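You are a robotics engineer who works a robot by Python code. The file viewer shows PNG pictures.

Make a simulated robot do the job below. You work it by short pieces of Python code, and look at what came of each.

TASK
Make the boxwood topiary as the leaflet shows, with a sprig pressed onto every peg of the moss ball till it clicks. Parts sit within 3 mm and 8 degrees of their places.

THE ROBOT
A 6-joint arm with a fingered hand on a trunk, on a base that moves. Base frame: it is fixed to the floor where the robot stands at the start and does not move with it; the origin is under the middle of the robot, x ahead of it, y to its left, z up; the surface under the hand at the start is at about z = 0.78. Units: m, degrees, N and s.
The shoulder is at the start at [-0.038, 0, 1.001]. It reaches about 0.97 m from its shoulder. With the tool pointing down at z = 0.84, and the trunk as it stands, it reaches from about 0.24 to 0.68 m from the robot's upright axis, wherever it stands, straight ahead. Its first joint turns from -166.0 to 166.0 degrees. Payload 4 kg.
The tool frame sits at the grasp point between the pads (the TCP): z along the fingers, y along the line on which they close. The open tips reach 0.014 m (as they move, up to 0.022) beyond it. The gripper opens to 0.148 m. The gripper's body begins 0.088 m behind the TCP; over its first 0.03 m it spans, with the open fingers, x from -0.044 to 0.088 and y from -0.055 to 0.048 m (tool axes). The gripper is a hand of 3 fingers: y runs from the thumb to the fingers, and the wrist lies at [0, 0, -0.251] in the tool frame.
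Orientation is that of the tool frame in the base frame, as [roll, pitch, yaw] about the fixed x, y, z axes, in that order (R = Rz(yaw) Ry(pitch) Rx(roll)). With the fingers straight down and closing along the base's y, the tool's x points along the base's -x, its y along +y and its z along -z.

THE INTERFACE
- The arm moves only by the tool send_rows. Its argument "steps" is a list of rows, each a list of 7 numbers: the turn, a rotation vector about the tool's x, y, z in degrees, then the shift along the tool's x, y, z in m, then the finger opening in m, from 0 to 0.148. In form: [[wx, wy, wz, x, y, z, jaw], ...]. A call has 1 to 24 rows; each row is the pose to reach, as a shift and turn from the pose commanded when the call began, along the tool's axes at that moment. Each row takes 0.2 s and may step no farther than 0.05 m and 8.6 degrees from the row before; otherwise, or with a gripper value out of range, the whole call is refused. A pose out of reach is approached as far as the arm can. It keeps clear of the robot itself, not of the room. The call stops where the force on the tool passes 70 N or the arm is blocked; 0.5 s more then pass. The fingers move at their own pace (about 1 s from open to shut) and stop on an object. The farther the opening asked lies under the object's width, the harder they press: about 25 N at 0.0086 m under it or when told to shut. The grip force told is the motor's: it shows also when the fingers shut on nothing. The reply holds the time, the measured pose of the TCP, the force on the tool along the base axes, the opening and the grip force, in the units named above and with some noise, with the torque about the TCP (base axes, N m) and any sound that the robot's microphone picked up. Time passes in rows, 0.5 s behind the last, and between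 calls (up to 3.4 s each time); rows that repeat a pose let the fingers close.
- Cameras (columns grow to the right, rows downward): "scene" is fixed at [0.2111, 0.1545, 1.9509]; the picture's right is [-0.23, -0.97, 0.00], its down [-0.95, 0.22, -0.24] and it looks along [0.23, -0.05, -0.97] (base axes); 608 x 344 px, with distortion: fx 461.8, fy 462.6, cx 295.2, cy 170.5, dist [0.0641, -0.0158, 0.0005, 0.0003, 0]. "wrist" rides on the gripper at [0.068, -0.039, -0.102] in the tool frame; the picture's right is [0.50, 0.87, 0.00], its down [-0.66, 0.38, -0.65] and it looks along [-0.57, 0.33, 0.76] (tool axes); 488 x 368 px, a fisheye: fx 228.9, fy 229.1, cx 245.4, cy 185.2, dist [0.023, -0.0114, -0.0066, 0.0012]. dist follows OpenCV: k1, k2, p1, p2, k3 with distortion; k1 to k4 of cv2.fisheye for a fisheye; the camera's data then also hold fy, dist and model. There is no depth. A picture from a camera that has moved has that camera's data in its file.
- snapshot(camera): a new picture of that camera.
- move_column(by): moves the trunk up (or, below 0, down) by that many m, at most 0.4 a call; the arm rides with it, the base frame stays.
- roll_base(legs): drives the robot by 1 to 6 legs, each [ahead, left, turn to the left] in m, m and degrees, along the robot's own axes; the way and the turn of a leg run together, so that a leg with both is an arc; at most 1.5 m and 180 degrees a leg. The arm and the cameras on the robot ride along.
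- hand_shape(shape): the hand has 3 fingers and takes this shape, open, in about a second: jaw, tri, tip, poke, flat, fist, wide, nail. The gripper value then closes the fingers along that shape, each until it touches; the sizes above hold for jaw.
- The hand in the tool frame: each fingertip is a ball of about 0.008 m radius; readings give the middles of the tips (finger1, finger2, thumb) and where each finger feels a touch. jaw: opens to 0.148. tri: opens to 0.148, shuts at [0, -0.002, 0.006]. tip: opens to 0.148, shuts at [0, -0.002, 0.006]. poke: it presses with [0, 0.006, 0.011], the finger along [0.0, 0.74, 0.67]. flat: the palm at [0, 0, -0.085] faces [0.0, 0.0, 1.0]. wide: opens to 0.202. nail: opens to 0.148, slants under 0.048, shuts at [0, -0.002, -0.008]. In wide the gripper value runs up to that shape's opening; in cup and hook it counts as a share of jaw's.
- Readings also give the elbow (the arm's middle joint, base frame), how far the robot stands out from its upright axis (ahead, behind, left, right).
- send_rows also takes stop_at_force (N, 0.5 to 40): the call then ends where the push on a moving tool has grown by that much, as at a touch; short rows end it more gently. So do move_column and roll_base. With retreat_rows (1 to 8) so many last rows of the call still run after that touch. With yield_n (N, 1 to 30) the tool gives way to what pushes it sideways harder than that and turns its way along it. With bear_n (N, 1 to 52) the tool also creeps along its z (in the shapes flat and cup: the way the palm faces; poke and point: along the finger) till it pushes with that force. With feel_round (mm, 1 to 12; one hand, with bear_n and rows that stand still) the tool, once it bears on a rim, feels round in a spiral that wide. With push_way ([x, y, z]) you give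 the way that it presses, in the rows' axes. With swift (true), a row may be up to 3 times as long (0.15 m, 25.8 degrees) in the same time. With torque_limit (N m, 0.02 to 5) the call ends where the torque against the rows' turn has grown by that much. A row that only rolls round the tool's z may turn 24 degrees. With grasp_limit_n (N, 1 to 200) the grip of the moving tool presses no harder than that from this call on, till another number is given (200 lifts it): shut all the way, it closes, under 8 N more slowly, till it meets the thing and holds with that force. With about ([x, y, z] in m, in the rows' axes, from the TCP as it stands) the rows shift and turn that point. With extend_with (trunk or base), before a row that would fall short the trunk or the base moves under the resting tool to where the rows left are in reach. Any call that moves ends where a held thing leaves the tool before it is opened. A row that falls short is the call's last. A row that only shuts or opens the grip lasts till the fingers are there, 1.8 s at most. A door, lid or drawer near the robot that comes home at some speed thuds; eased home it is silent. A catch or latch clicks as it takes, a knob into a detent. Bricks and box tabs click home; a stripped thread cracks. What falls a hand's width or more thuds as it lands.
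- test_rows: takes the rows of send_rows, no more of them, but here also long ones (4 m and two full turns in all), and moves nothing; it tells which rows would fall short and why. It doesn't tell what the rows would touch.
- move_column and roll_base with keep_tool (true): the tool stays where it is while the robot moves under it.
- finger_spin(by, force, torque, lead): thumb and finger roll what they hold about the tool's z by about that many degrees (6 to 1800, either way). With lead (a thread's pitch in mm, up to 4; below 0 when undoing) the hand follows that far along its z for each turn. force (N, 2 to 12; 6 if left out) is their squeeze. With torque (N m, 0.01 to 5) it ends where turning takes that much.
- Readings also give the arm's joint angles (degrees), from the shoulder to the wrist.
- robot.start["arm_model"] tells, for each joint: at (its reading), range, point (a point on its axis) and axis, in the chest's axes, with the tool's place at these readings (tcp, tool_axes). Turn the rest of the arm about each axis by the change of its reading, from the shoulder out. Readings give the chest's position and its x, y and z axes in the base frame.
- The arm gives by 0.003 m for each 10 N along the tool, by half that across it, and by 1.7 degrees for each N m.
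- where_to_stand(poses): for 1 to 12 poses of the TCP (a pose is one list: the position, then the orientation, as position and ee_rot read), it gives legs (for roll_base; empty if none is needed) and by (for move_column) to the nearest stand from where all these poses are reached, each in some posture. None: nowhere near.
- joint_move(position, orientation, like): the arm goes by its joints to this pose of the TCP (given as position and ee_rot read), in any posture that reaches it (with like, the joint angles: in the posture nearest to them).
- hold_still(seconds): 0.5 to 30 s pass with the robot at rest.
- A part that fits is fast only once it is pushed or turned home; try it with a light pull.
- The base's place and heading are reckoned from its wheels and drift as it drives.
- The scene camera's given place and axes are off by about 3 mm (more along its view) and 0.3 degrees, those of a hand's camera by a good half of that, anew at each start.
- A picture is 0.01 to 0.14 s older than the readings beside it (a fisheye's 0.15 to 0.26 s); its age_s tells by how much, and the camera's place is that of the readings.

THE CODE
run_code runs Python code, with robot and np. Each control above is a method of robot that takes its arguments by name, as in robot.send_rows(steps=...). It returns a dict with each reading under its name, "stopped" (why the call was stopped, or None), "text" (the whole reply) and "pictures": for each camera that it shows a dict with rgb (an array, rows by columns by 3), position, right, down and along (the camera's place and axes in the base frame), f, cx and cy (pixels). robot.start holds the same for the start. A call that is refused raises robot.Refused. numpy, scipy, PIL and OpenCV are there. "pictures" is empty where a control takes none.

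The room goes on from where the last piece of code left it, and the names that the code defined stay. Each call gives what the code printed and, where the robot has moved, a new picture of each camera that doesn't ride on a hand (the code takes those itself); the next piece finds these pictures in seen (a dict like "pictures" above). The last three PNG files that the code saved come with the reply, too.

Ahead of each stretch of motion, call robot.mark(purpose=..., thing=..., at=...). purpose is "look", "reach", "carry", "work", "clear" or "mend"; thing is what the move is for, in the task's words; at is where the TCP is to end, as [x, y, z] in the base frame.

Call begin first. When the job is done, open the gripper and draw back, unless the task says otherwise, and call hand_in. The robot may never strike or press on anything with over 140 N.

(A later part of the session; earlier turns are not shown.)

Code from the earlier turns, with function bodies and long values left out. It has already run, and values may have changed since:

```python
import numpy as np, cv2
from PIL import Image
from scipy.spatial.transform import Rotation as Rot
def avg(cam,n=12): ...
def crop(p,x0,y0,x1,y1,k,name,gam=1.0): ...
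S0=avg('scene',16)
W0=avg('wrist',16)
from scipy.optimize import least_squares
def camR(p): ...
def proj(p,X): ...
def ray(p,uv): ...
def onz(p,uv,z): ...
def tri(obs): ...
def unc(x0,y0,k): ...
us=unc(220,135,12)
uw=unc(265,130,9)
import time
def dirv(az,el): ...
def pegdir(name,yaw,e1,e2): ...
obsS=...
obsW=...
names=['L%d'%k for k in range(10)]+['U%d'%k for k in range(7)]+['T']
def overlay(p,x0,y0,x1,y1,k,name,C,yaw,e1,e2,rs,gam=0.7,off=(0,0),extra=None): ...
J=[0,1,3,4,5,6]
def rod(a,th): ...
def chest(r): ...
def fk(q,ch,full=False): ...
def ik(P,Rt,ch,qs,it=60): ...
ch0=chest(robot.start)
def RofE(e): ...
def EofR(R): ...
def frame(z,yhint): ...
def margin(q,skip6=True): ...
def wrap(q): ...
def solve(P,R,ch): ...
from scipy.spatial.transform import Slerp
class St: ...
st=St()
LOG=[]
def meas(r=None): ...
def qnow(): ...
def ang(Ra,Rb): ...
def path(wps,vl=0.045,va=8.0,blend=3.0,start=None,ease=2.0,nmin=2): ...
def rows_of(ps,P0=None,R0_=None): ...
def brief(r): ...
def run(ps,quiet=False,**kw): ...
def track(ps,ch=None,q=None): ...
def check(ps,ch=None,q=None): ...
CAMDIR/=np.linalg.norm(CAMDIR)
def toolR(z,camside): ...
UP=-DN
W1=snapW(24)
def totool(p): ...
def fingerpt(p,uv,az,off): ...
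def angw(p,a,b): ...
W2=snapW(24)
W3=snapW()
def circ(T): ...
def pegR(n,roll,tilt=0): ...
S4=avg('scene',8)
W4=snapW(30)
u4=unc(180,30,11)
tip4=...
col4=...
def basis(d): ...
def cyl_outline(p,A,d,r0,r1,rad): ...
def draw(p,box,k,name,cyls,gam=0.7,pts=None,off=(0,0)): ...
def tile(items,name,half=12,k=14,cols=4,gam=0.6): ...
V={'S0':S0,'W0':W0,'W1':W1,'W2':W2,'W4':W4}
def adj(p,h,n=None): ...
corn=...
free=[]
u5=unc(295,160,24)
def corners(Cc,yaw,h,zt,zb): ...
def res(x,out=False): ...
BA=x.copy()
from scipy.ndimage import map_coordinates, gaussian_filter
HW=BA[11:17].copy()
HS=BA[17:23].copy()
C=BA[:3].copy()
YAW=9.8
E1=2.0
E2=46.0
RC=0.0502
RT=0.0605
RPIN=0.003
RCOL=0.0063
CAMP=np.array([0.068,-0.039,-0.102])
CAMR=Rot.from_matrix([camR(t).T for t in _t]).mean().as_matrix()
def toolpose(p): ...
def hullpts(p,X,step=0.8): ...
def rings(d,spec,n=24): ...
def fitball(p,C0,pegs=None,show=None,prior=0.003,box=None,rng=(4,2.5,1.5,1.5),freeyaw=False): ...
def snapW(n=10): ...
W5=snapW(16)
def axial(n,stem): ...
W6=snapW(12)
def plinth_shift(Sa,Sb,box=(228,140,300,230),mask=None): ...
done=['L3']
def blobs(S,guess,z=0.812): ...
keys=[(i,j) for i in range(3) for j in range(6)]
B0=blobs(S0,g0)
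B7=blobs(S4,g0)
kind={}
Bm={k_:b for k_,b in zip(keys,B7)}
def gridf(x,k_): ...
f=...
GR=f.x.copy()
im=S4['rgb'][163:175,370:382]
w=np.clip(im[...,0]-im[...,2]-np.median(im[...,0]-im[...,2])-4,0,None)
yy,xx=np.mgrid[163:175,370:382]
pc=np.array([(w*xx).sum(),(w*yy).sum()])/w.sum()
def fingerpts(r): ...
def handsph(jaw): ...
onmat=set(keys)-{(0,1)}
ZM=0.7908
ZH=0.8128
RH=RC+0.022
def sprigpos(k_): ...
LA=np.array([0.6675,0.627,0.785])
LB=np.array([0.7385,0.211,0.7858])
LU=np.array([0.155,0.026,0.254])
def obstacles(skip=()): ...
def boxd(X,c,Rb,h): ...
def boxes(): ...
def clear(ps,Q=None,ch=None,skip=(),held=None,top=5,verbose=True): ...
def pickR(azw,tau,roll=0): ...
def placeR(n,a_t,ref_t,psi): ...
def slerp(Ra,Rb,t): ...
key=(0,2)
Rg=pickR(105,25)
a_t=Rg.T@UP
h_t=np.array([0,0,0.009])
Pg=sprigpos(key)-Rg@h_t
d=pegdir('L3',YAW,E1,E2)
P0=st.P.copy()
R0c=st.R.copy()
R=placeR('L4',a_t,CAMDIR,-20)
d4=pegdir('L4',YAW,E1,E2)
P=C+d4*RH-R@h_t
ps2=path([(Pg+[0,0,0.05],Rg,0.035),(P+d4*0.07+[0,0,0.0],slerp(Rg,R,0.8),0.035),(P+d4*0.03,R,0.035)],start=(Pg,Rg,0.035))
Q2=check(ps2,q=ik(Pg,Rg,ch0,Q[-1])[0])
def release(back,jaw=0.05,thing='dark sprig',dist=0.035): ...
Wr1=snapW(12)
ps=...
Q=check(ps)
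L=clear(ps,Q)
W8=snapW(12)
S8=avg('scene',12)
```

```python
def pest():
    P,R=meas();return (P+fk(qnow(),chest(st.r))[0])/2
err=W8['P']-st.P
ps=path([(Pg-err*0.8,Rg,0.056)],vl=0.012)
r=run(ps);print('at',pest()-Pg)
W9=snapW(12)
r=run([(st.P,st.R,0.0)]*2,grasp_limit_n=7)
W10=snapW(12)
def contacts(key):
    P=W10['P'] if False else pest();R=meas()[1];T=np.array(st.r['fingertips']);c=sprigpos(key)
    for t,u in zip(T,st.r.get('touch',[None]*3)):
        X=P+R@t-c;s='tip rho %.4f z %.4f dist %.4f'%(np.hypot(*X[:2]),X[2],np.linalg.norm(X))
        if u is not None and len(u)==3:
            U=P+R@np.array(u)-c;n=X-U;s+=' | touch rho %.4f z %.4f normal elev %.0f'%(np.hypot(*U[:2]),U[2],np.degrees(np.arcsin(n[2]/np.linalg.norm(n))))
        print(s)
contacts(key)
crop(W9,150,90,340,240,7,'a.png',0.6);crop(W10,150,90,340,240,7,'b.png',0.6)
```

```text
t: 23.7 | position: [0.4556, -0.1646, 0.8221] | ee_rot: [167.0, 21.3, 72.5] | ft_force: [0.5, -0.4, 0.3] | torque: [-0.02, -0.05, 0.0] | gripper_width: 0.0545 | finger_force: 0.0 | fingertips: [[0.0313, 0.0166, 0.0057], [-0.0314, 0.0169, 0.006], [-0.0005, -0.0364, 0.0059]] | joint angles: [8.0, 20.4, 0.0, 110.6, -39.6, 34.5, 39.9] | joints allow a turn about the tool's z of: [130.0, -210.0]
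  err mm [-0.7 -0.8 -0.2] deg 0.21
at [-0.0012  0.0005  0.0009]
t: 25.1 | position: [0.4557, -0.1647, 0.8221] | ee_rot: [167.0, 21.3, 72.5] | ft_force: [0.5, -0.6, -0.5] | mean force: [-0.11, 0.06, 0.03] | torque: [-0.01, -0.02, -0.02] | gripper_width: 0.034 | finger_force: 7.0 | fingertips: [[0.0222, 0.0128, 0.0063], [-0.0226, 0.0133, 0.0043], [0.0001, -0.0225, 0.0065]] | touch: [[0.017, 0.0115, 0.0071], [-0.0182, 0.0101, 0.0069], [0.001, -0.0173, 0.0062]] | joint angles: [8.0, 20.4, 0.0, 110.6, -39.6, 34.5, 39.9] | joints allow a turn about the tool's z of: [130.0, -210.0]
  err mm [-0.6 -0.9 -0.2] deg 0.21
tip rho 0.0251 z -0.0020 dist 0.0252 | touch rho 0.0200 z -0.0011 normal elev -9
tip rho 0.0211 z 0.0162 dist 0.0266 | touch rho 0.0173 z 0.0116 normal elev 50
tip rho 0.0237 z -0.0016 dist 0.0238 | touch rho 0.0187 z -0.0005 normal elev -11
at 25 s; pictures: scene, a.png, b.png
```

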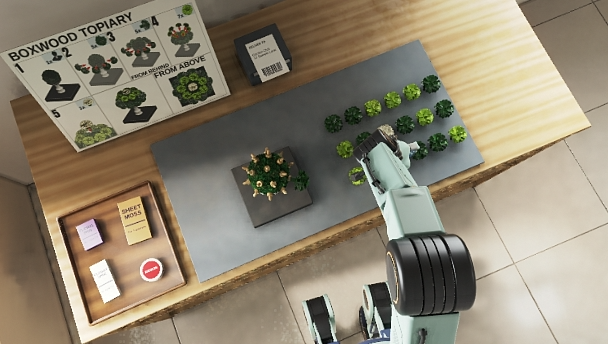

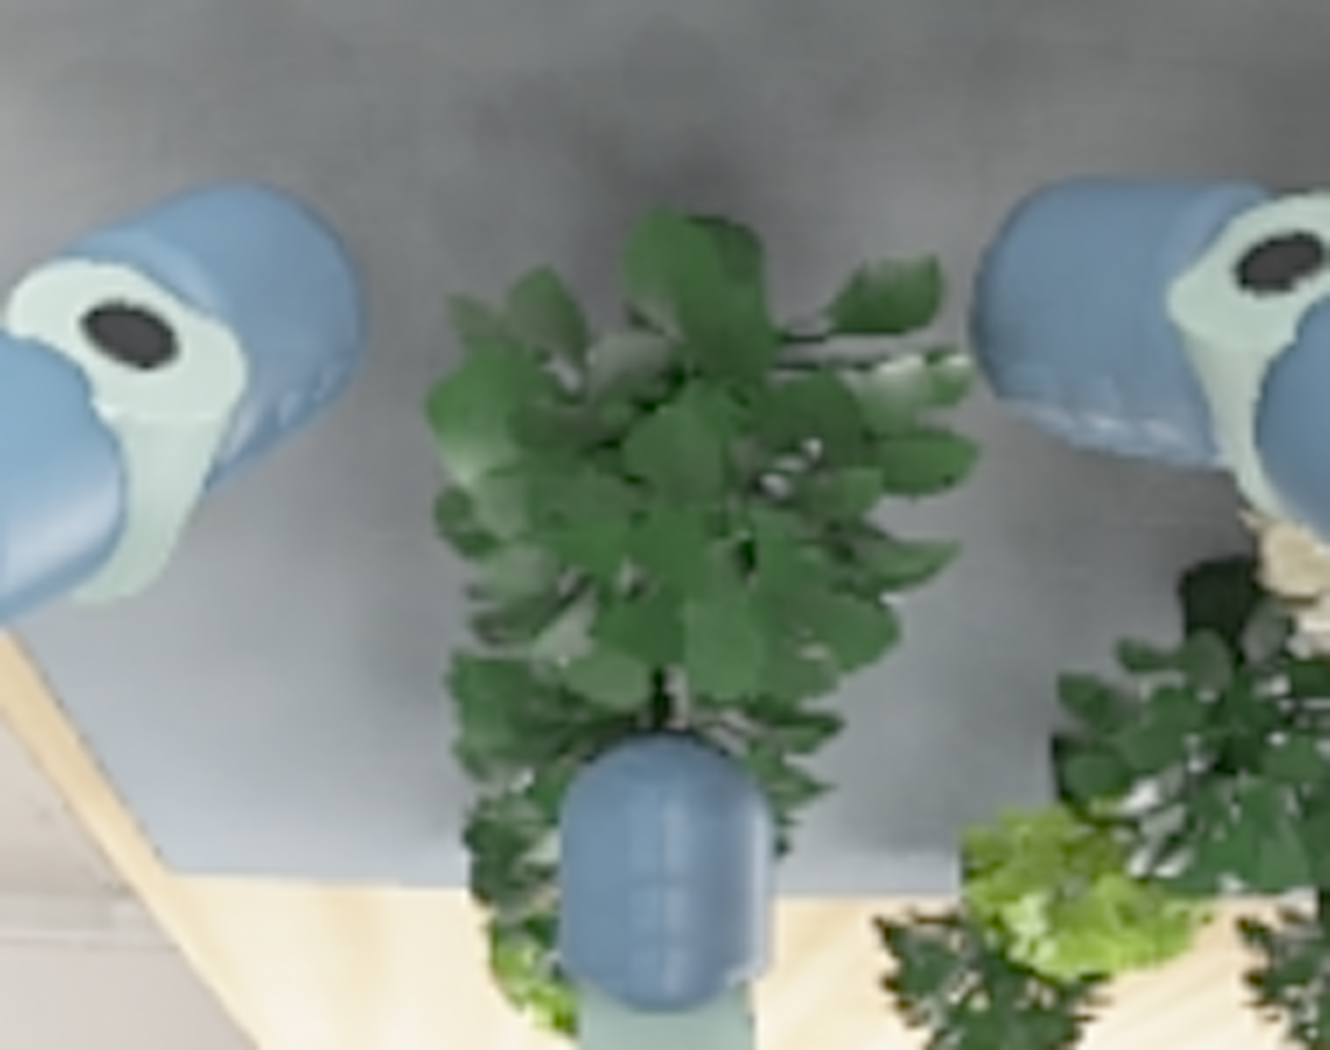

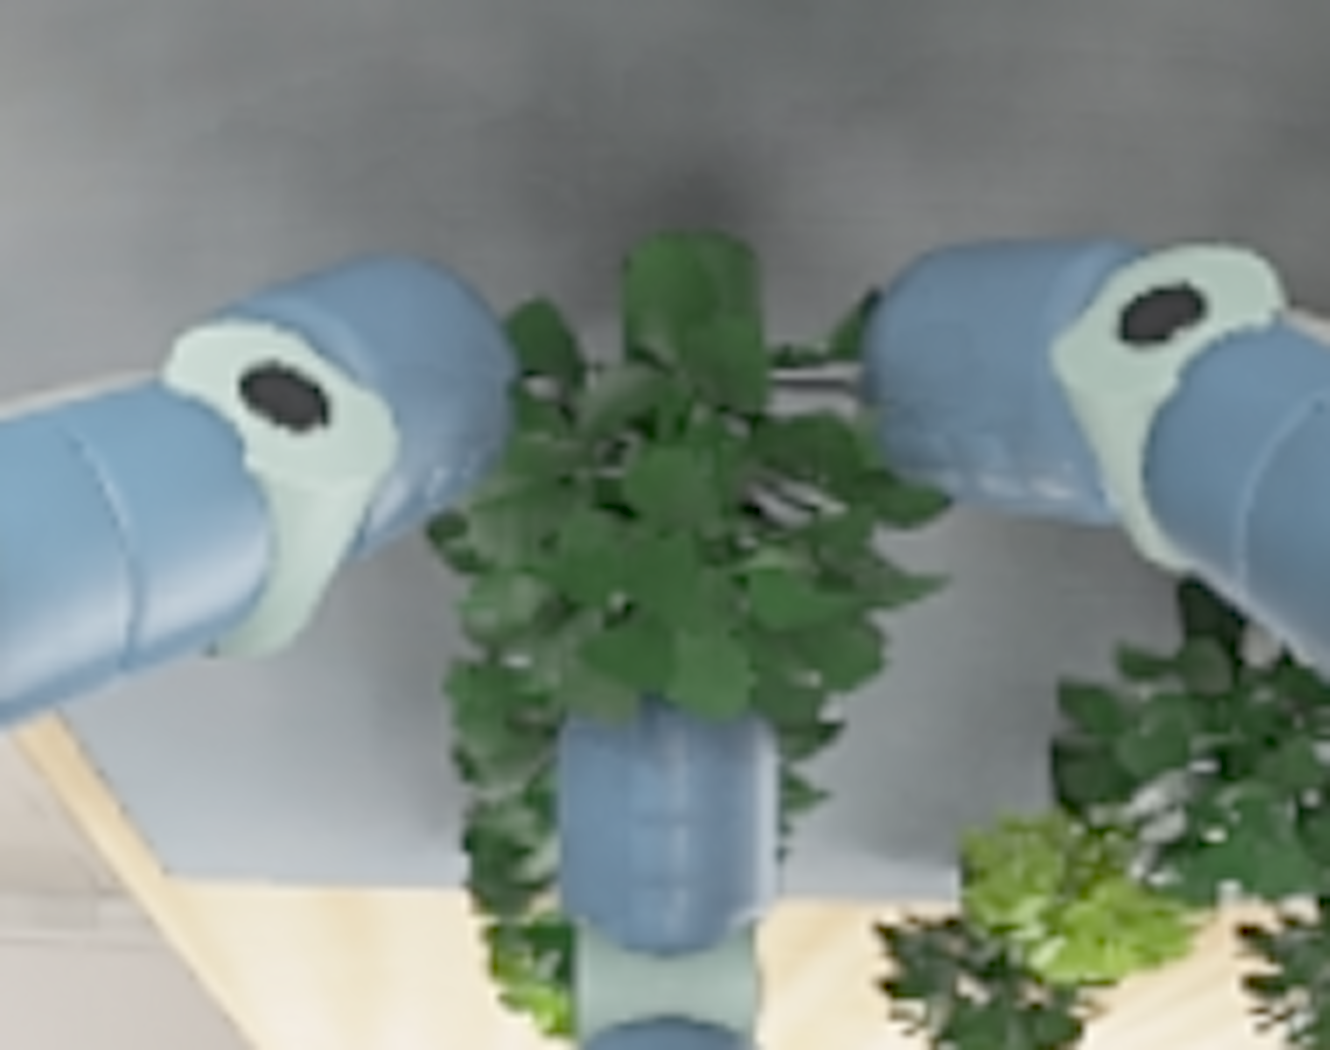

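```python
P_ref=W9['P'].copy();R_ref=W9['R'].copy()
robot.mark(purpose='carry',thing='dark sprig',at=list(C+d4*RH-placeR('L4',a_t,CAMDIR,-20)@h_t))
r=run(path([(st.P+[0,0,0.045],st.R,0)],vl=0.02),grasp_limit_n=16)
W11=snapW(12)
T=np.array(r['fingertips']);U=np.array(r['touch']);n=T-U;print(np.linalg.norm(n,axis=1),np.degrees(np.arcsin(n@a_t/np.linalg.norm(n,axis=1))),circ(T))
crop(W11,150,90,340,240,7,'b.png',0.6)
```

```text
t: 26.6 | position: [0.4561, -0.1649, 0.8679] | ee_rot: [167.0, 21.7, 72.4] | ft_force: [0.6, -0.1, 0.2] | torque: [0.0, 0.02, 0.01] | gripper_width: 0.0336 | finger_force: 16.0 | fingertips: [[0.0212, 0.0129, 0.0042], [-0.0226, 0.0129, 0.0055], [-0.0005, -0.0215, 0.0051]] | touch: [[0.0167, 0.0106, 0.0066], [-0.0181, 0.0103, 0.0073], [0.001, -0.0171, 0.0065]] | joint angles: [7.9, 15.8, 0.0, 109.1, -35.5, 39.5, 34.3] | joints allow a turn about the tool's z of: [130.0, -200.0]
  err mm [-0.2 -1.1  0.6] deg 0.3
[0.0056 0.0055 0.0049] [10.4439 44.1033 10.54  ] (array([-0.0007,  0.0027,  0.0049]), np.float64(0.024177726993827312))
at 27 s; pictures: scene, b.png
```

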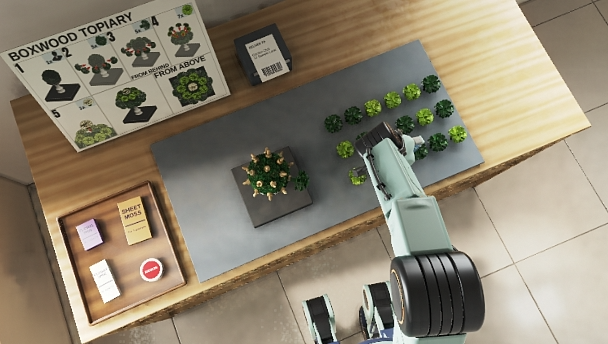

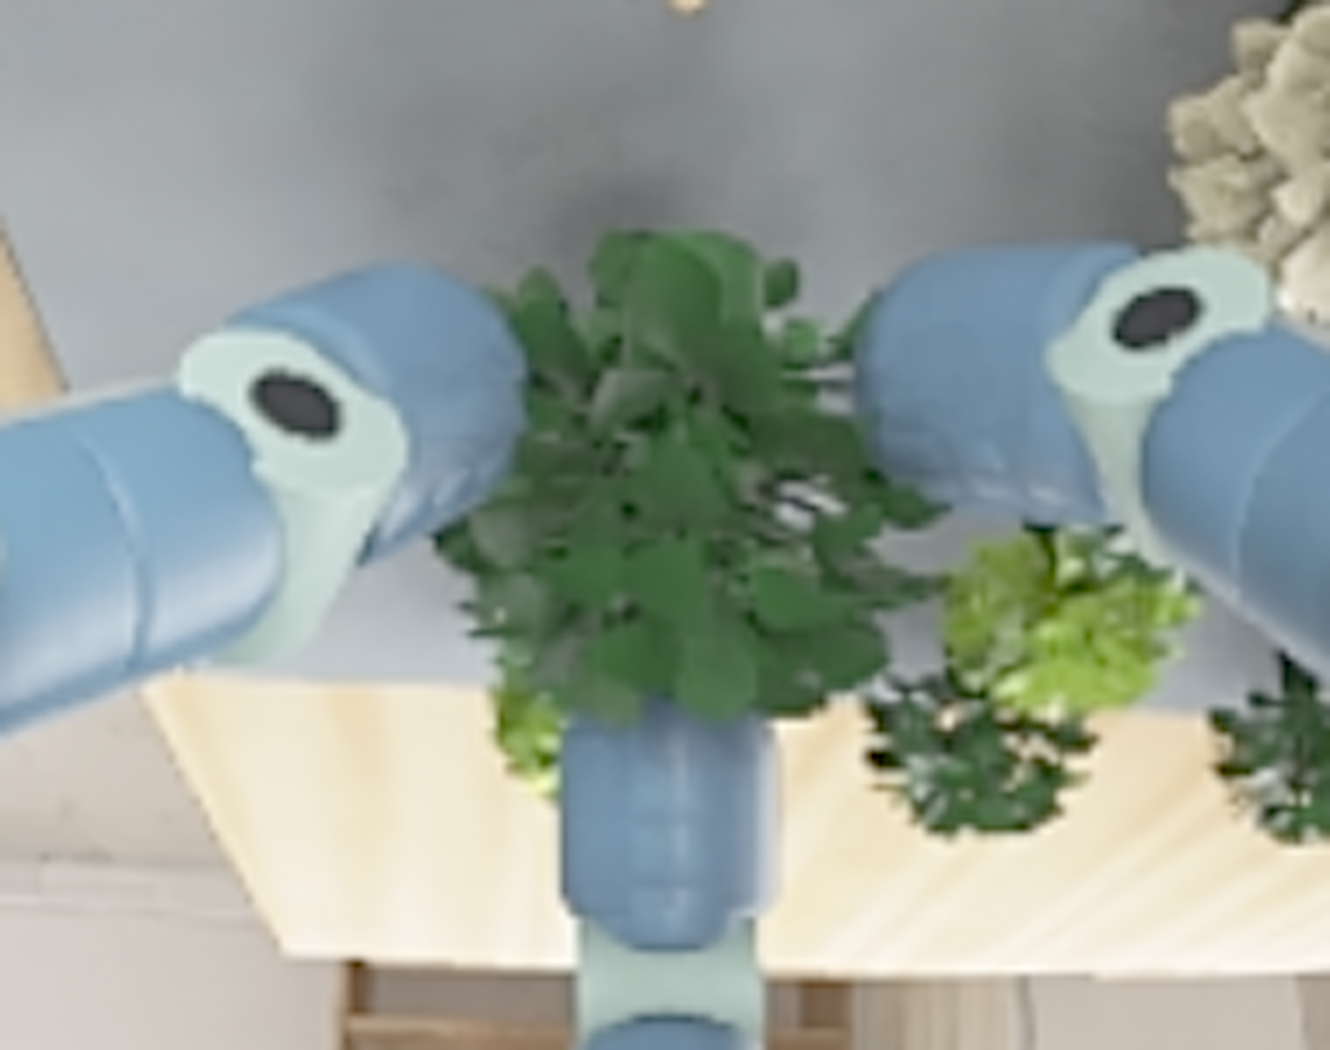

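```python
def toolcam(p):
    q=dict(p);q['position']=CAMP.copy();q['right'],q['down'],q['along']=CAMR.T;return adj(q,HW)
def feat(p,k=4):
    im=np.asarray(p['rgb'],np.float32)+4;L=np.log(im[...,1]);ch=np.log(im[...,1]/im[...,2])
    F=np.dstack([L-gaussian_filter(L,3),ch-gaussian_filter(ch,3)]).astype(np.float32)
    return cv2.resize(np.tanh(F*4),None,fx=k,fy=k,interpolation=cv2.INTER_CUBIC)
def sprigmask(p,cream=False):
    im=np.asarray(p['rgb'],np.float32);s=im.sum(2)+15
    return ((im[...,0]-im[...,2])/s>0.035) if cream else ((im[...,1]-im[...,2])/s>0.06)
def trackpose(pa,pb,h0,a0,show=None,hprior=None,cream=False,rs=0.0185,srch=8,hp=4):
    cam=toolcam(pa);k=4;Fa=feat(pa);Fb=feat(pb);ma=sprigmask(pa,cream);mb=sprigmask(pb,cream)
    im=np.asarray(pb['rgb'],np.float32);blue=cv2.dilate(((im[...,2]-im[...,0])/(im.sum(2)+15)>0.085).astype(np.uint8),np.ones((3,3)))
    blue=cv2.morphologyEx(blue,cv2.MORPH_OPEN,np.ones((5,5)))
    c=proj(cam,h0)[0];O=[]
    for v in range(int(c[1])-44,int(c[1])+45,3):
        for u in range(int(c[0])-44,int(c[0])+45,3):
            if ma[v-hp:v+hp+1,u-hp:u+hp+1].mean()<0.35 or blue[v-hp:v+hp+1,u-hp:u+hp+1].mean()>0.1: continue
            rv=ray(cam,(u,v))[0];t=(h0-cam['position'])@rv;b=np.linalg.norm(cam['position']+t*rv-h0)
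            if b>0.0215: continue
            X=cam['position']+(t-np.sqrt(max(rs**2-b*b,0)))*rv
            T=Fa[(v-hp)*k:(v+hp+1)*k,(u-hp)*k:(u+hp+1)*k];S=Fb[(v-hp-srch)*k:(v+hp+1+srch)*k,(u-hp-srch)*k:(u+hp+1+srch)*k]
            if T.std()<0.12: continue
            M=cv2.matchTemplate(S,T,cv2.TM_CCOEFF_NORMED);_,mx,_,lo=cv2.minMaxLoc(M)
            if mx<0.6: continue
            O.append((X,np.array([u,v]),np.array([u,v])+np.array(lo)/k-srch,mx))
    X=np.array([o[0] for o in O]);A=np.array([o[1] for o in O]);B=np.array([o[2] for o in O]);vw=(h0-cam['position']);vw/=np.linalg.norm(vw)
    hpz=h0 if hprior is None else hprior
    def rsd(x,sel=slice(None)):
        Y=(X[sel]-h0)@Rot.from_rotvec(np.radians(x[3:])).as_matrix().T+h0+x[:3]*1e-3
        return np.r_[(proj(cam,Y)-B[sel]).ravel(),(h0+x[:3]*1e-3-hpz)@vw/0.0003,x[3:]/15]
    best=None;rg=np.random.default_rng(0)
    for it in range(60):
        sel=rg.choice(len(X),4,replace=False);x=least_squares(rsd,np.zeros(6),args=(sel,),max_nfev=8).x;e=np.linalg.norm(rsd(x)[:-4].reshape(-1,2),axis=1);sc=np.exp(-e**2/2).sum()
        if best is None or sc>best[0]: best=(sc,x)
    f=least_squares(rsd,best[1],loss='cauchy',f_scale=0.6);x=f.x;e=np.linalg.norm(rsd(x)[:-4].reshape(-1,2),axis=1)
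    h=h0+x[:3]*1e-3;a=Rot.from_rotvec(np.radians(x[3:])).apply(a0)
    print('track: n',len(X),'inl',int((e<1).sum()),'shift',x[:3].round(1),'rot',x[3:].round(1),'axis change %.1f'%np.degrees(np.arccos(min(1,a@a0))),'h',h,'stem',h-a*0.022)
    if show:
        box=(int(c[0])-60,int(c[1])-60,int(c[0])+60,int(c[1])+55);q=toolcam(pb)
        o=draw(q,box,8,None,[(h,-a,0.010,0.022,0.006),(h0,-a0,0.010,0.022,0.006,(0,0,255))],gam=0.6)
        for a_,b_,ee in zip(A,B,e):
            if ee<1: cv2.line(o,tuple(np.round((a_-box[:2]+.5)*8).astype(int)),tuple(np.round((b_-box[:2]+.5)*8).astype(int)),(255,255,0),1)
        Image.fromarray(o).save(show)
    return h,a
h0=W9['R'].T@(sprigpos(key)-W9['P']);a0=W9['R'].T@UP;print(h0,a0)
draw(toolcam(W9),(185,100,305,215),8,'c.png',[(h0,-a0,0.010,0.022,0.006)],gam=0.6)
trackpose(W9,W10,h0,a0)
hh,aa=trackpose(W9,W11,h0,a0,'a.png',hprior=np.r_[circ(W11['tips'])[0][:2],0.009])
h1=W2['R'].T@(sprigpos((0,1))-W2['P']);a1=W2['R'].T@UP;print(h1)
trackpose(W2,W3,h1,a1,hprior=circ(W3['tips'])[0]);trackpose(W2,W4,h1,a1,'b.png',hprior=circ(W4['tips'])[0]);trackpose(W2,W6,h1,a1,hprior=circ(W6['tips'])[0])
print('peg seat in tool at W6',W6['R'].T@(C+pegdir('L3',YAW,E1,E2)*RC-W6['P']))
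```

```text
[0.     0.0011 0.0105] [-0.3633  0.2088 -0.908 ]
track: n 184 inl 96 shift [-1.3  0.3 -0.7] rot [0.6 2.4 0.8] axis change 2.6 h [-0.0013  0.0014  0.0098] stem [ 0.0076 -0.0033  0.0293]
track: n 143 inl 70 shift [-1.2  0.1 -1.1] rot [1.1 1.5 1.4] axis change 1.9 h [-0.0012  0.0013  0.0094] stem [ 0.0075 -0.0035  0.029 ]
[-0.0024  0.0031  0.0057]
track: n 367 inl 283 shift [ 2.  -0.2 -0.5] rot [ 0.3 -1.2 -0.9] axis change 1.3 h [-0.0003  0.0029  0.0052] stem [-0.0008  0.0028  0.0272]
track: n 213 inl 136 shift [ 1.4  0.9 -1.1] rot [ 1.  -0.5 -1.3] axis change 1.1 h [-0.0009  0.004   0.0046] stem [-0.0011  0.0037  0.0266]
track: n 211 inl 143 shift [ 0.4  1.8 -0.5] rot [ 0.7 -0.7 -1. ] axis change 1.0 h [-0.0019  0.0049  0.0052] stem [-0.0022  0.0047  0.0272]
peg seat in tool at W6 [-0.0022  0.0029  0.0286]
at 27 s; pictures: c.png, a.png, b.png
```

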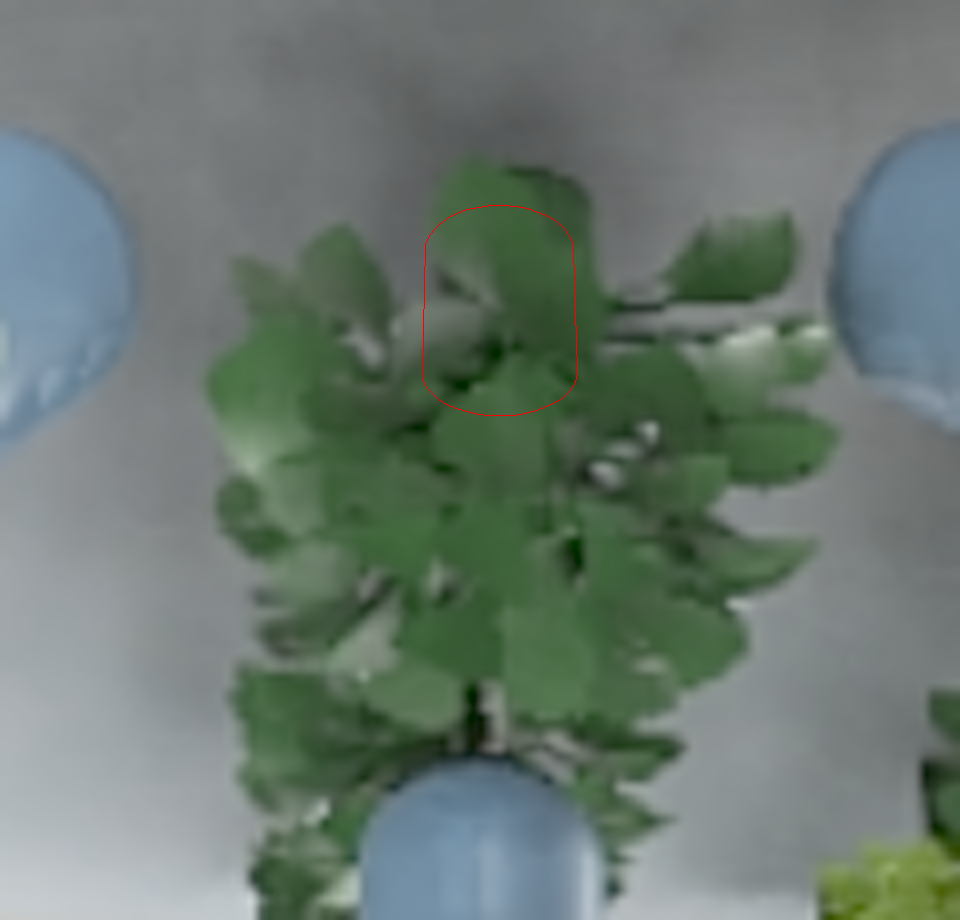

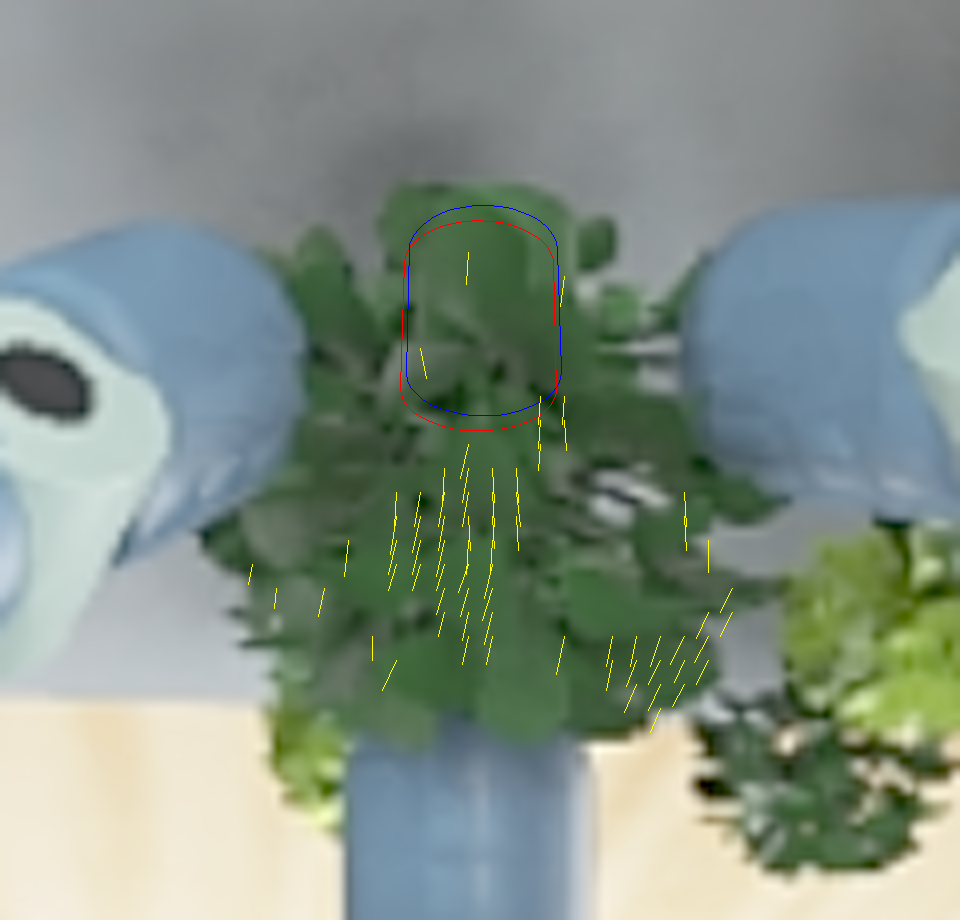

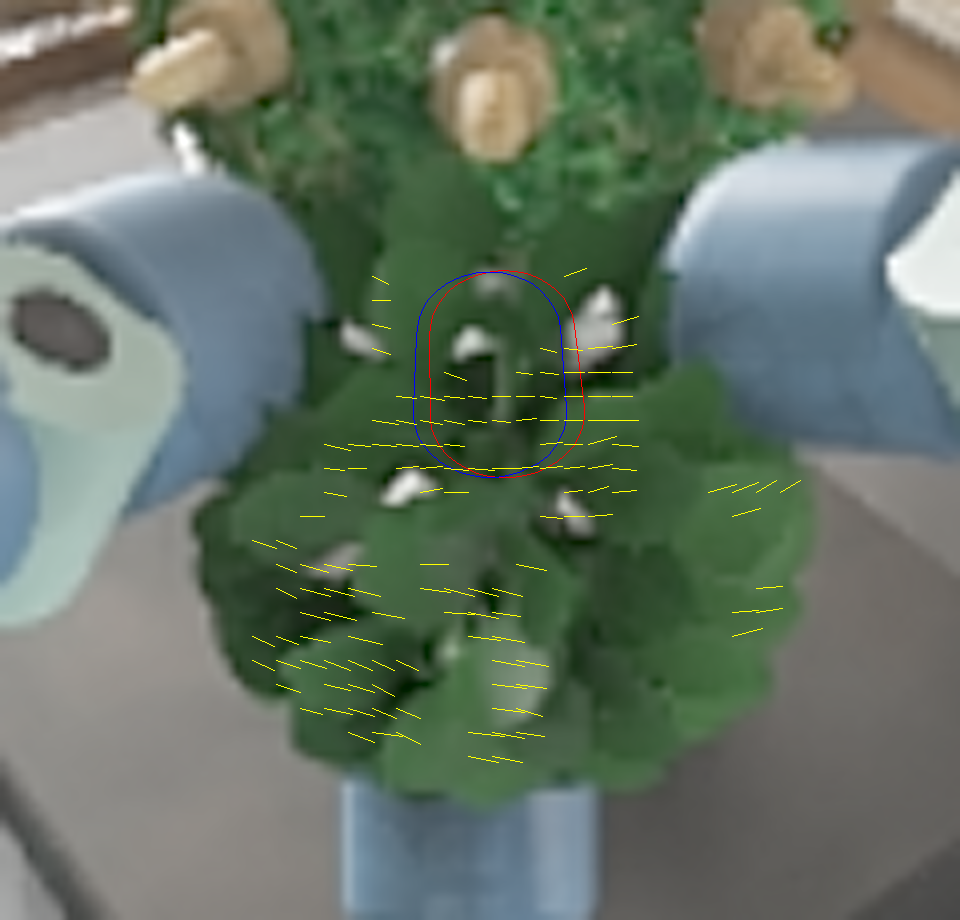

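```python
it=[]
for nm,p in [('W8',W8),('W9',W9),('W11',W11),('Wr1',Wr1),('W4',W4)]:
    for k_ in [(0,1),(0,2)]:
        if k_==(0,2) and nm!='W11': continue
        q=proj(adj(p,HW),np.r_[gridf(GR,k_),ZM+0.003])[0];print(nm,k_,q)
        if 0<q[0]<488 and 0<q[1]<368: it.append((p,q,nm+str(k_)))
tile(it,'a.png',half=16,k=12,cols=3)
crop(W11,0,0,488,368,3,'b.png',0.7)
crop(W8,0,0,488,368,3,'c.png',0.7)
```

```text
W8 (0, 1) [255.4673  52.1998]
W9 (0, 1) [259.3244  61.9687]
W11 (0, 1) [255.5871  19.4309]
W11 (0, 2) [246.3901  86.2989]
Wr1 (0, 1) [359.064  394.9781]
W4 (0, 1) [357.9913 385.6578]
at 27 s; pictures: a.png, b.png, c.png
```

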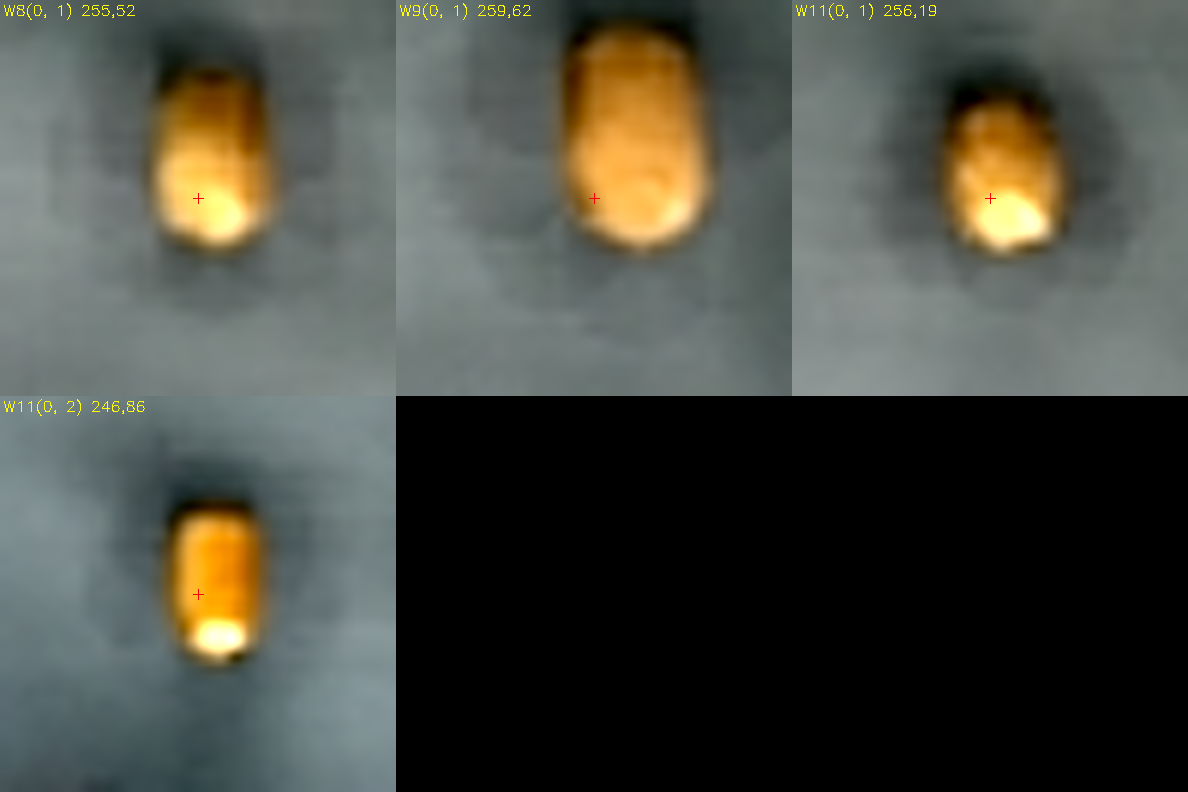

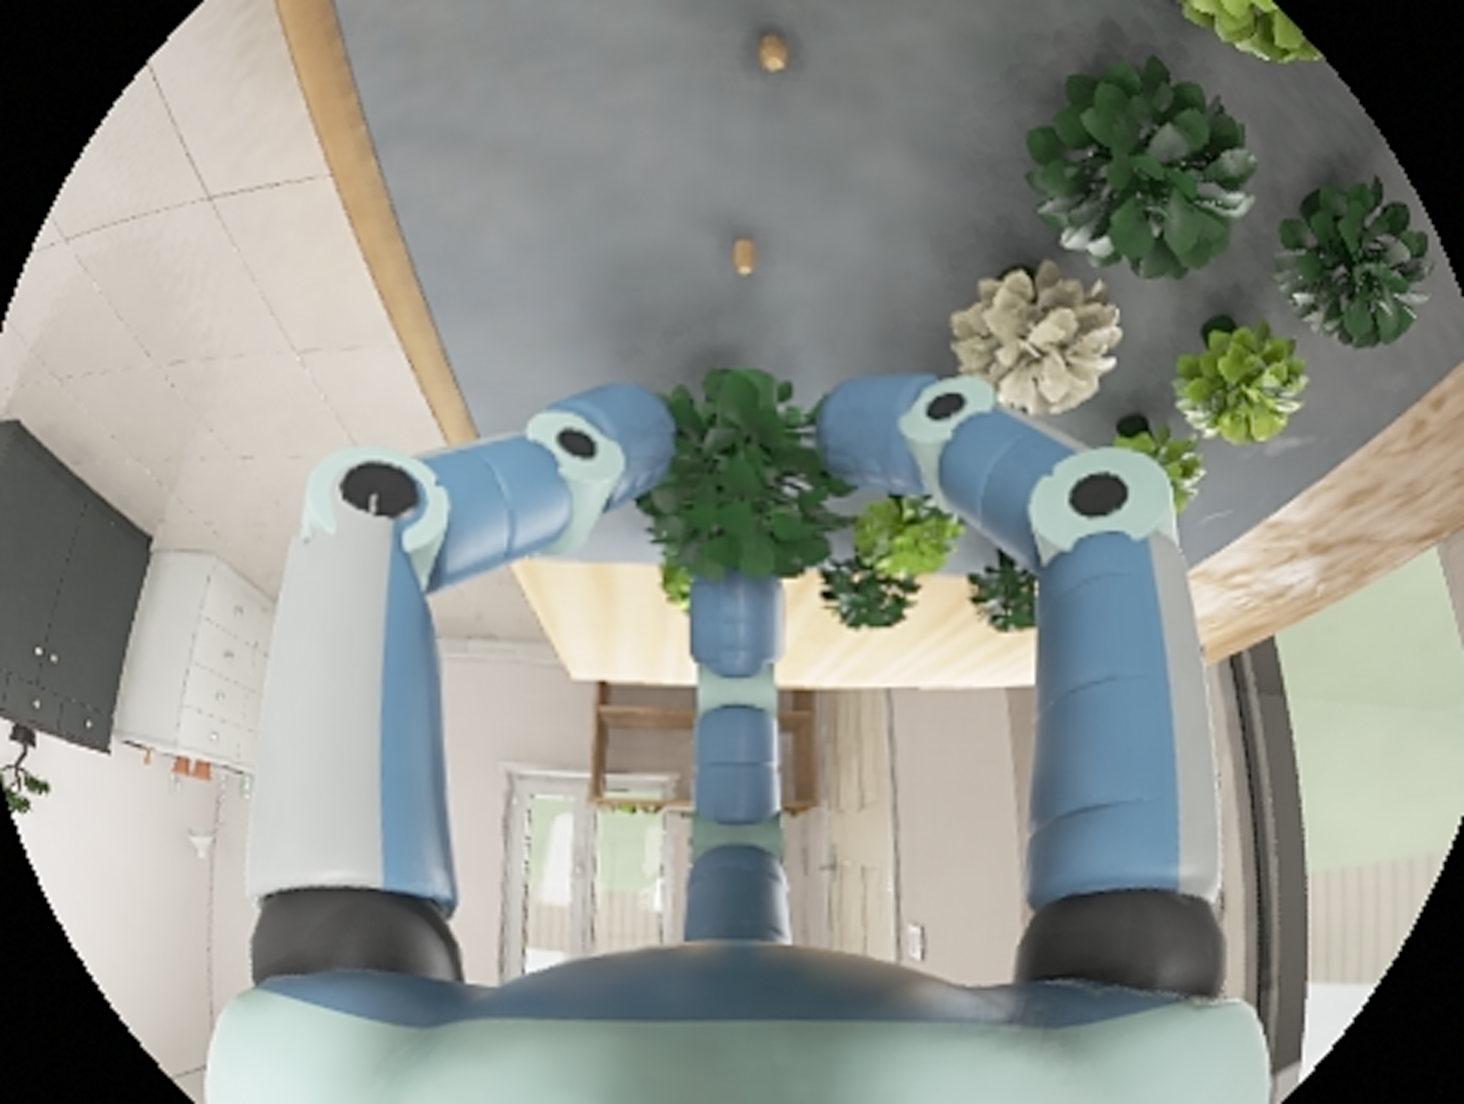

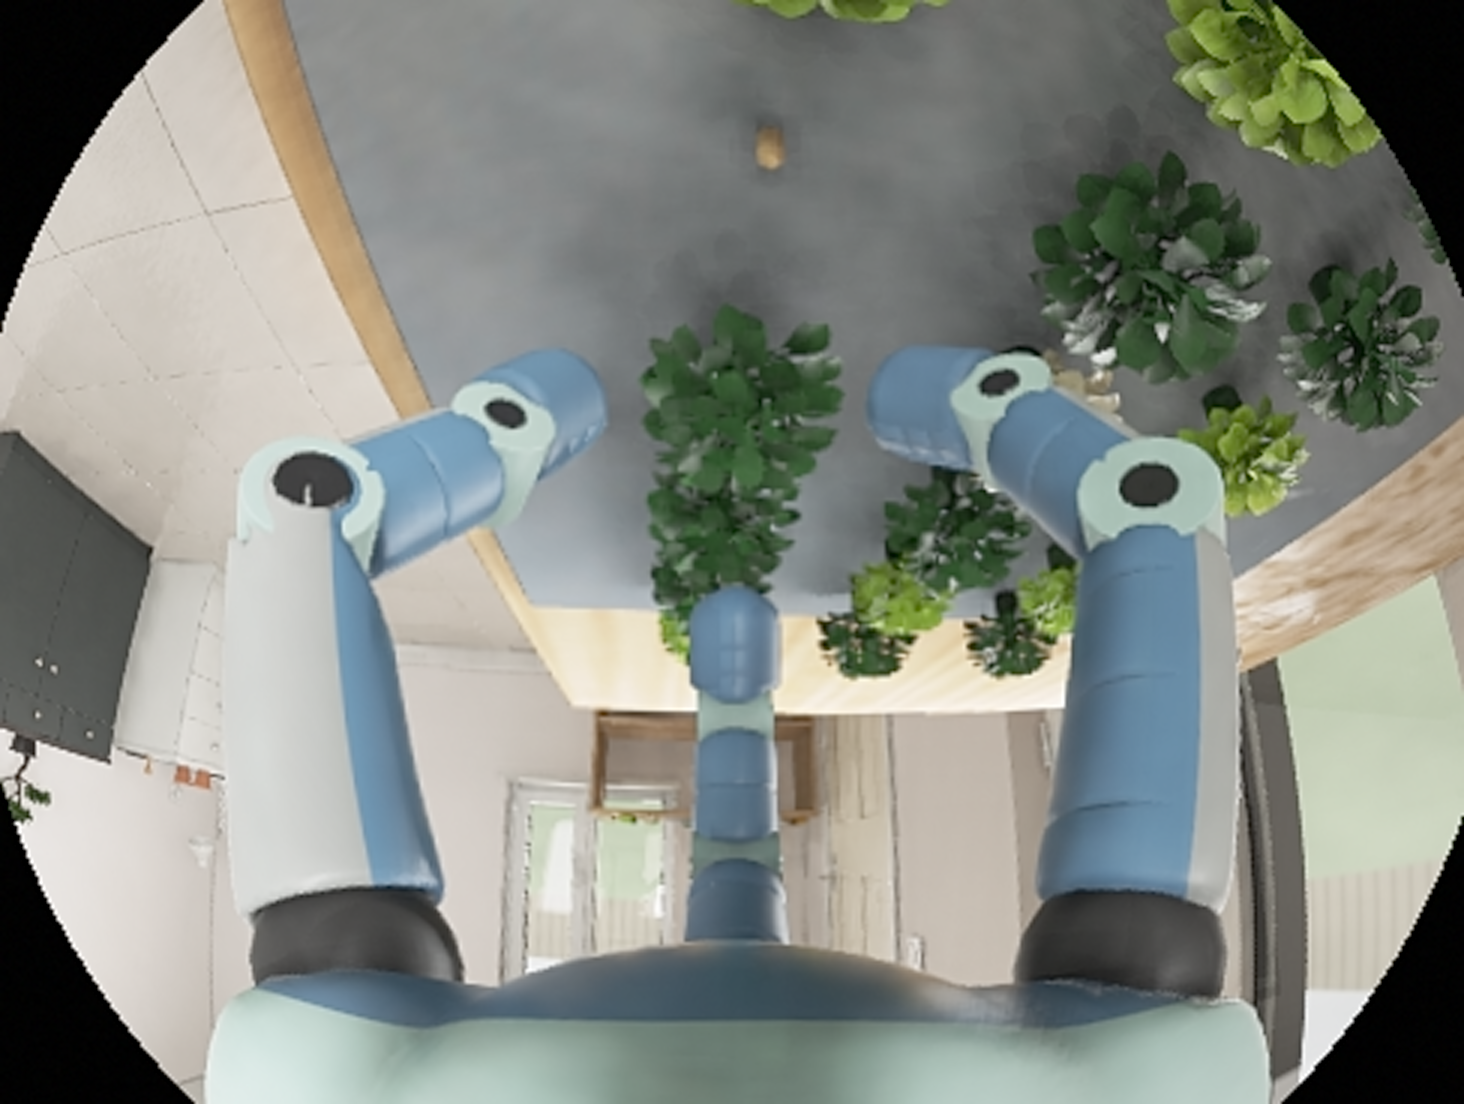

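```python
def repose(p,r):
    P,R=meas(r);Pc,Rc=toolpose(p);Pf,Rf=fk(np.array(r['joint angles'])[J],chest(r))
    p['P']=(P+Pc+Pf)/3;p['R']=Rot.from_matrix([R,Rc]).mean().as_matrix();p['position']=p['P']+p['R']@CAMP;p['right'],p['down'],p['along']=(p['R']@CAMR).T
for p,r_ in [(W0,robot.start),(W1,LOG[0]),(W2,LOG[1]),(W3,LOG[2]),(W4,LOG[3])]: repose(p,r_)
import inspect
_src_edges={}
def edgepts(p,Cc,pegs,R_=1.5):
    im=np.asarray(p['rgb'],np.float32); lum=im.sum(2)+30;tan=(im[...,0]-im[...,1])/lum; lin=(im[...,0]-0.72*im[...,1]);O=[]
    for n in pegs:
        d=pegdir(n,YAW,E1,E2);v=p['position']-(Cc+d*RC);v/=np.linalg.norm(v)
        if d@v<0.15: continue
        X1,N1,h1=hullpts(p,Cc+rings(d,[(RC,RPIN),(RT-0.0008,RPIN),(RT+0.0002,RPIN-0.0008)]));X2,N2,h2=hullpts(p,Cc+rings(d,[(RC,RCOL),(RC-0.005,RCOL)]))
        for X,N,h in [(X1,N1,h2),(X2,N2,h1)]:
            for Xi,ni,qi in zip(X,N,proj(p,X)):
                if cv2.pointPolygonTest(h,(float(qi[0]),float(qi[1])),True)>-1.0 or (Xi-Cc)@d<RC-0.003: continue
                s=np.arange(-R_-1.5,R_+1.51,0.25);uv=qi+np.outer(s,ni);tp=map_coordinates(tan,uv.T[::-1],order=1);lp=map_coordinates(lin,uv.T[::-1],order=1)
                g=tp[:-12]-tp[12:];j=np.argmax(g-0.003*np.abs(s[6:-6]))+6
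                if tp[j-6]<0.02 or tp[j+6]>-0.02: continue
                mid=(lp[j-6]+lp[j+6])/2;seg=lp[j-6:j+7]-mid;z=np.where((seg[:-1]>0)&(seg[1:]<=0))[0]
                if len(z)==1: z=z[0];O.append((Xi-Cc,ni,qi+ni*(s[j-6+z]+0.25*seg[z]/(seg[z]-seg[z+1]))))
    return [np.array([o[i] for o in O]) for i in range(3)]
V.update(W5=W5,W6=W6,Wr1=Wr1,W8=W8,W9=W9,W11=W11,W3=W3)
ED={}
for v in ['W4','W5','W6','Wr1']:
    pg=names if v=='W4' else ['U0','U1','U2']; c_,_=fitball(adj(V[v],HW),C,pegs=pg); ED[v]=edgepts(adj(V[v],HW),c_,pg)
# side pins as manual points (tip centre), crops of 8x around the ball
def boxc(v):
    c_,_=fitball(adj(V[v],HW),C,pegs=['U0','U1','U2']);return c_
pins=[('W8',(0,1),255+1.2,52+(68-198)/12,52+(250-198)/12),('W9',(0,1),259+3.6,62+(22-198)/12,62+(250-198)/12),('W11',(0,1),257.25,19+(92-198)/12,19+(252-198)/12),('W11',(0,2),247.5,86+(109-198)/12,86+(266-198)/12)]
ua2=unc(120,205,7)
stems=[('W2',(1,2),*ua2(446,88)),('W2',(2,3),*ua2(220,371)),('W2',(2,2),*ua2(541,393)),('W9',(0,2),*unc(185,100,8)(520,168))]
wv=['W0','W1','W2','W4','W5','W6','Wr1','W8','W9','W11'];nw=len(wv)
fk_=[(0,1),(1,2),(1,0),(2,0),(2,2),(2,3),(1,0),(1,1),(1,2),(1,3),(1,4)]
def res(x,out=False):
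    Cc=x[:3];yaw,e1,e2,rc,rt,h,zt,zb=x[3:11];hw=x[11:17];hs=x[17:23];G=x[23:28];pl,prad,grow=x[28:31];vo=x[31:34];nn=x[34:34+6*nw].reshape(nw,6);X=x[34+6*nw:].reshape(-1,3)
    cam={v:adj(V[v],hw,nn[i]) for i,v in enumerate(wv)};cam['S0']=adj(S0,hs);r=[]
    for o,rr in [(tip4,rt),(col4,rc)]:
        for n,uv in o.items(): r+=list((proj(cam['W4'],Cc+pegdir(n,yaw,e1,e2)*rr)[0]-np.array(u4(*uv)))/0.4)
    for v,o,u in [('S0',obsS,us),('W0',obsW,uw)]:
        for n,(ty,uv) in o.items(): r+=list((proj(cam[v],Cc+pegdir(n,yaw,e1,e2)*(rc-0.001 if ty=='c' else rt-0.0013))[0]-np.array(u(*uv)))/0.4)
    for v,(Xr,N,U) in ED.items(): r+=list((((proj(cam[v],Cc+Xr@rod(UP,np.radians(yaw-YAW)).T*rc/RC)-U)*N).sum(1)+grow)/1.0)
    K=corners(Cc,yaw,h,zt,zb)
    for v,o in corn.items():
        for n,uv in o.items(): r+=list((proj(cam[v],K[n])[0]-uv)/0.5)
    for Xi,o in zip(X,free):
        for v,uv,s_ in o: r+=list((proj(cam[v],Xi)[0]-uv)/s_)
    for Xi,k_ in zip(X,fk_): r+=list((Xi-np.r_[gridf(G,k_),zb]-vo)/[0.0007,0.0007,0.0012])
    for k_ in keys: r+=list((onz(cam['S0'],proj(adj(S0,HS),np.r_[Bm[k_],0.812]),zb+vo[2])[0][:2]-gridf(G,k_)-vo[:2])/0.0008)
    for v,k_,u,v0,v1 in pins:
        A=np.r_[gridf(G,k_),zb];e=cam[v]['position']-A;e[2]=0;e/=np.linalg.norm(e)
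        r+=[(proj(cam[v],A+UP*pl/2)[0][0]-u)/0.3,(proj(cam[v],A+e*prad)[0][1]-v0)/0.6,(proj(cam[v],A-e*(prad-0.0005)+UP*pl)[0][1]-v1)/0.5]
    for v,k_,u,v0 in stems:
        A=np.r_[gridf(G,k_),zb];e=cam[v]['position']-A;e[2]=0;e/=np.linalg.norm(e);r+=list((proj(cam[v],A+e*0.006)[0]-[u,v0])/0.6)
    r+=list((onz(cam['S0'],pc,zb+pl*0.7)[0][:2]-gridf(G,(0,1)))/0.0005)
    r+=list((W2['P']+nn[2,:3]*1e-3+W2['R']@np.array([-0.0034,0.0037,0])-np.r_[gridf(G,(0,1)),0])[:2]/0.0006)
    tp=W4['P']+nn[3,:3]*1e-3+W4['tips']@W4['R'].T
    r+=list((proj(cam['S0'],tp[[0,2]])-np.array([u5(575,365),u5(490,760)])).ravel()/1.0)
    # first sprig seated: stem length seen on the mat = seat on the collar
    r+=[((W6['R'].T@(Cc+pegdir('L3',yaw,e1,e2)*rc-W6['P']-nn[5,:3]*1e-3))[2]-(W2['P'][2]+nn[2,2]*1e-3-zb-0.0005))/0.0007]
    r+=[(prad-0.0028)/0.0003,grow/0.2,vo[0]/0.001,vo[1]/0.001]
    r+=list(hw/[1.6,1.6,1.6,.17,.17,.17])+list(hs/[3,3,5,.3,.3,.3])+list((nn/[.4,.4,.4,.05,.05,.05]).ravel())
    return cam if out else np.array(r)
x0=np.r_[BA[:23],GR[:5],0.009,0.0028,0.15,0,0,0.022,np.zeros(6*nw),BA[47:]]
t0=time.time();f=least_squares(res,x0,loss='soft_l1',f_scale=1.5,x_scale='jac',max_nfev=15);x=f.x;print(time.time()-t0)
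sd=np.sqrt(np.diag(np.linalg.inv(f.jac.T@f.jac)))
print(x[:11],sd[:11]);print('hw',x[11:17],sd[11:17]);print('hs',x[17:23]);print('grid',x[23:34]);print(x[34:34+6*nw].reshape(nw,6).round(2));print(np.std(f.fun),np.abs(f.fun).max())
BA2=x.copy()
```

```text
ball [0.4628 0.1594 0.9442] d mm [0.5 0.1 0.2] sd [0.36 0.69 0.33] n 129 ['L2', 'L3', 'L4', 'U0', 'U1', 'U2'] rms px 0.39 grow 0.17 dyaw -0.0
ball [0.4617 0.1588 0.9438] d mm [-0.6 -0.5 -0.2] sd [0.39 0.71 0.34] n 66 ['U0', 'U1', 'U2'] rms px 0.44 grow 0.16 dyaw -0.0
ball [0.4621 0.157  0.9443] d mm [-0.2 -2.3  0.2] sd [0.3  0.55 0.27] n 72 ['U0', 'U1', 'U2'] rms px 0.35 grow 0.13 dyaw -0.0
ball [0.461  0.1576 0.9443] d mm [-1.3 -1.7  0.2] sd [0.46 0.89 0.38] n 66 ['U0', 'U1', 'U2'] rms px 0.48 grow 0.2 dyaw -0.0
48.92645502090454
[ 0.4623  0.1591  0.9432  9.7713  1.9025 46.0393  0.05    0.0599  0.0785  0.8134  0.7895] [0.0005 0.0007 0.0005 0.1485 0.1823 0.158  0.0002 0.0003 0.0004 0.0008 0.0006]
hw [-0.6829  1.5723  1.8419  0.0273  0.2024 -0.0519] [0.4699 0.4901 0.5069 0.0902 0.0901 0.0912]
hs [ 0.5865 -4.2473  6.1251 -0.0114 -0.051   0.0503]
grid [ 0.4484 -0.1127  9.7011  0.0748  0.0562  0.0081  0.0029  0.2466 -0.0002 -0.0005  0.0217]
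[[ 0.04  0.35  0.16  0.04 -0.01  0.01]
 [ 0.06  0.38 -0.18  0.01  0.   -0.01]
 [ 0.   -0.24 -0.39 -0.01  0.    0.01]
 [-0.66 -0.6   0.04 -0.   -0.01  0.01]
 [ 0.35 -0.11  0.25  0.01 -0.01 -0.01]
 [-0.29  0.93  0.14  0.01  0.    0.02]
 [ 0.42  0.07  0.22  0.01 -0.01 -0.01]
 [ 0.39 -0.06  0.12 -0.   -0.01  0.01]
 [-0.38 -0.69  0.39 -0.02  0.01 -0.01]
 [-0.12  0.15 -0.26  0.01  0.01  0.  ]]
0.5567898555238264 2.475953914774678
at 27 s; pictures: none, as the robot has not moved
```

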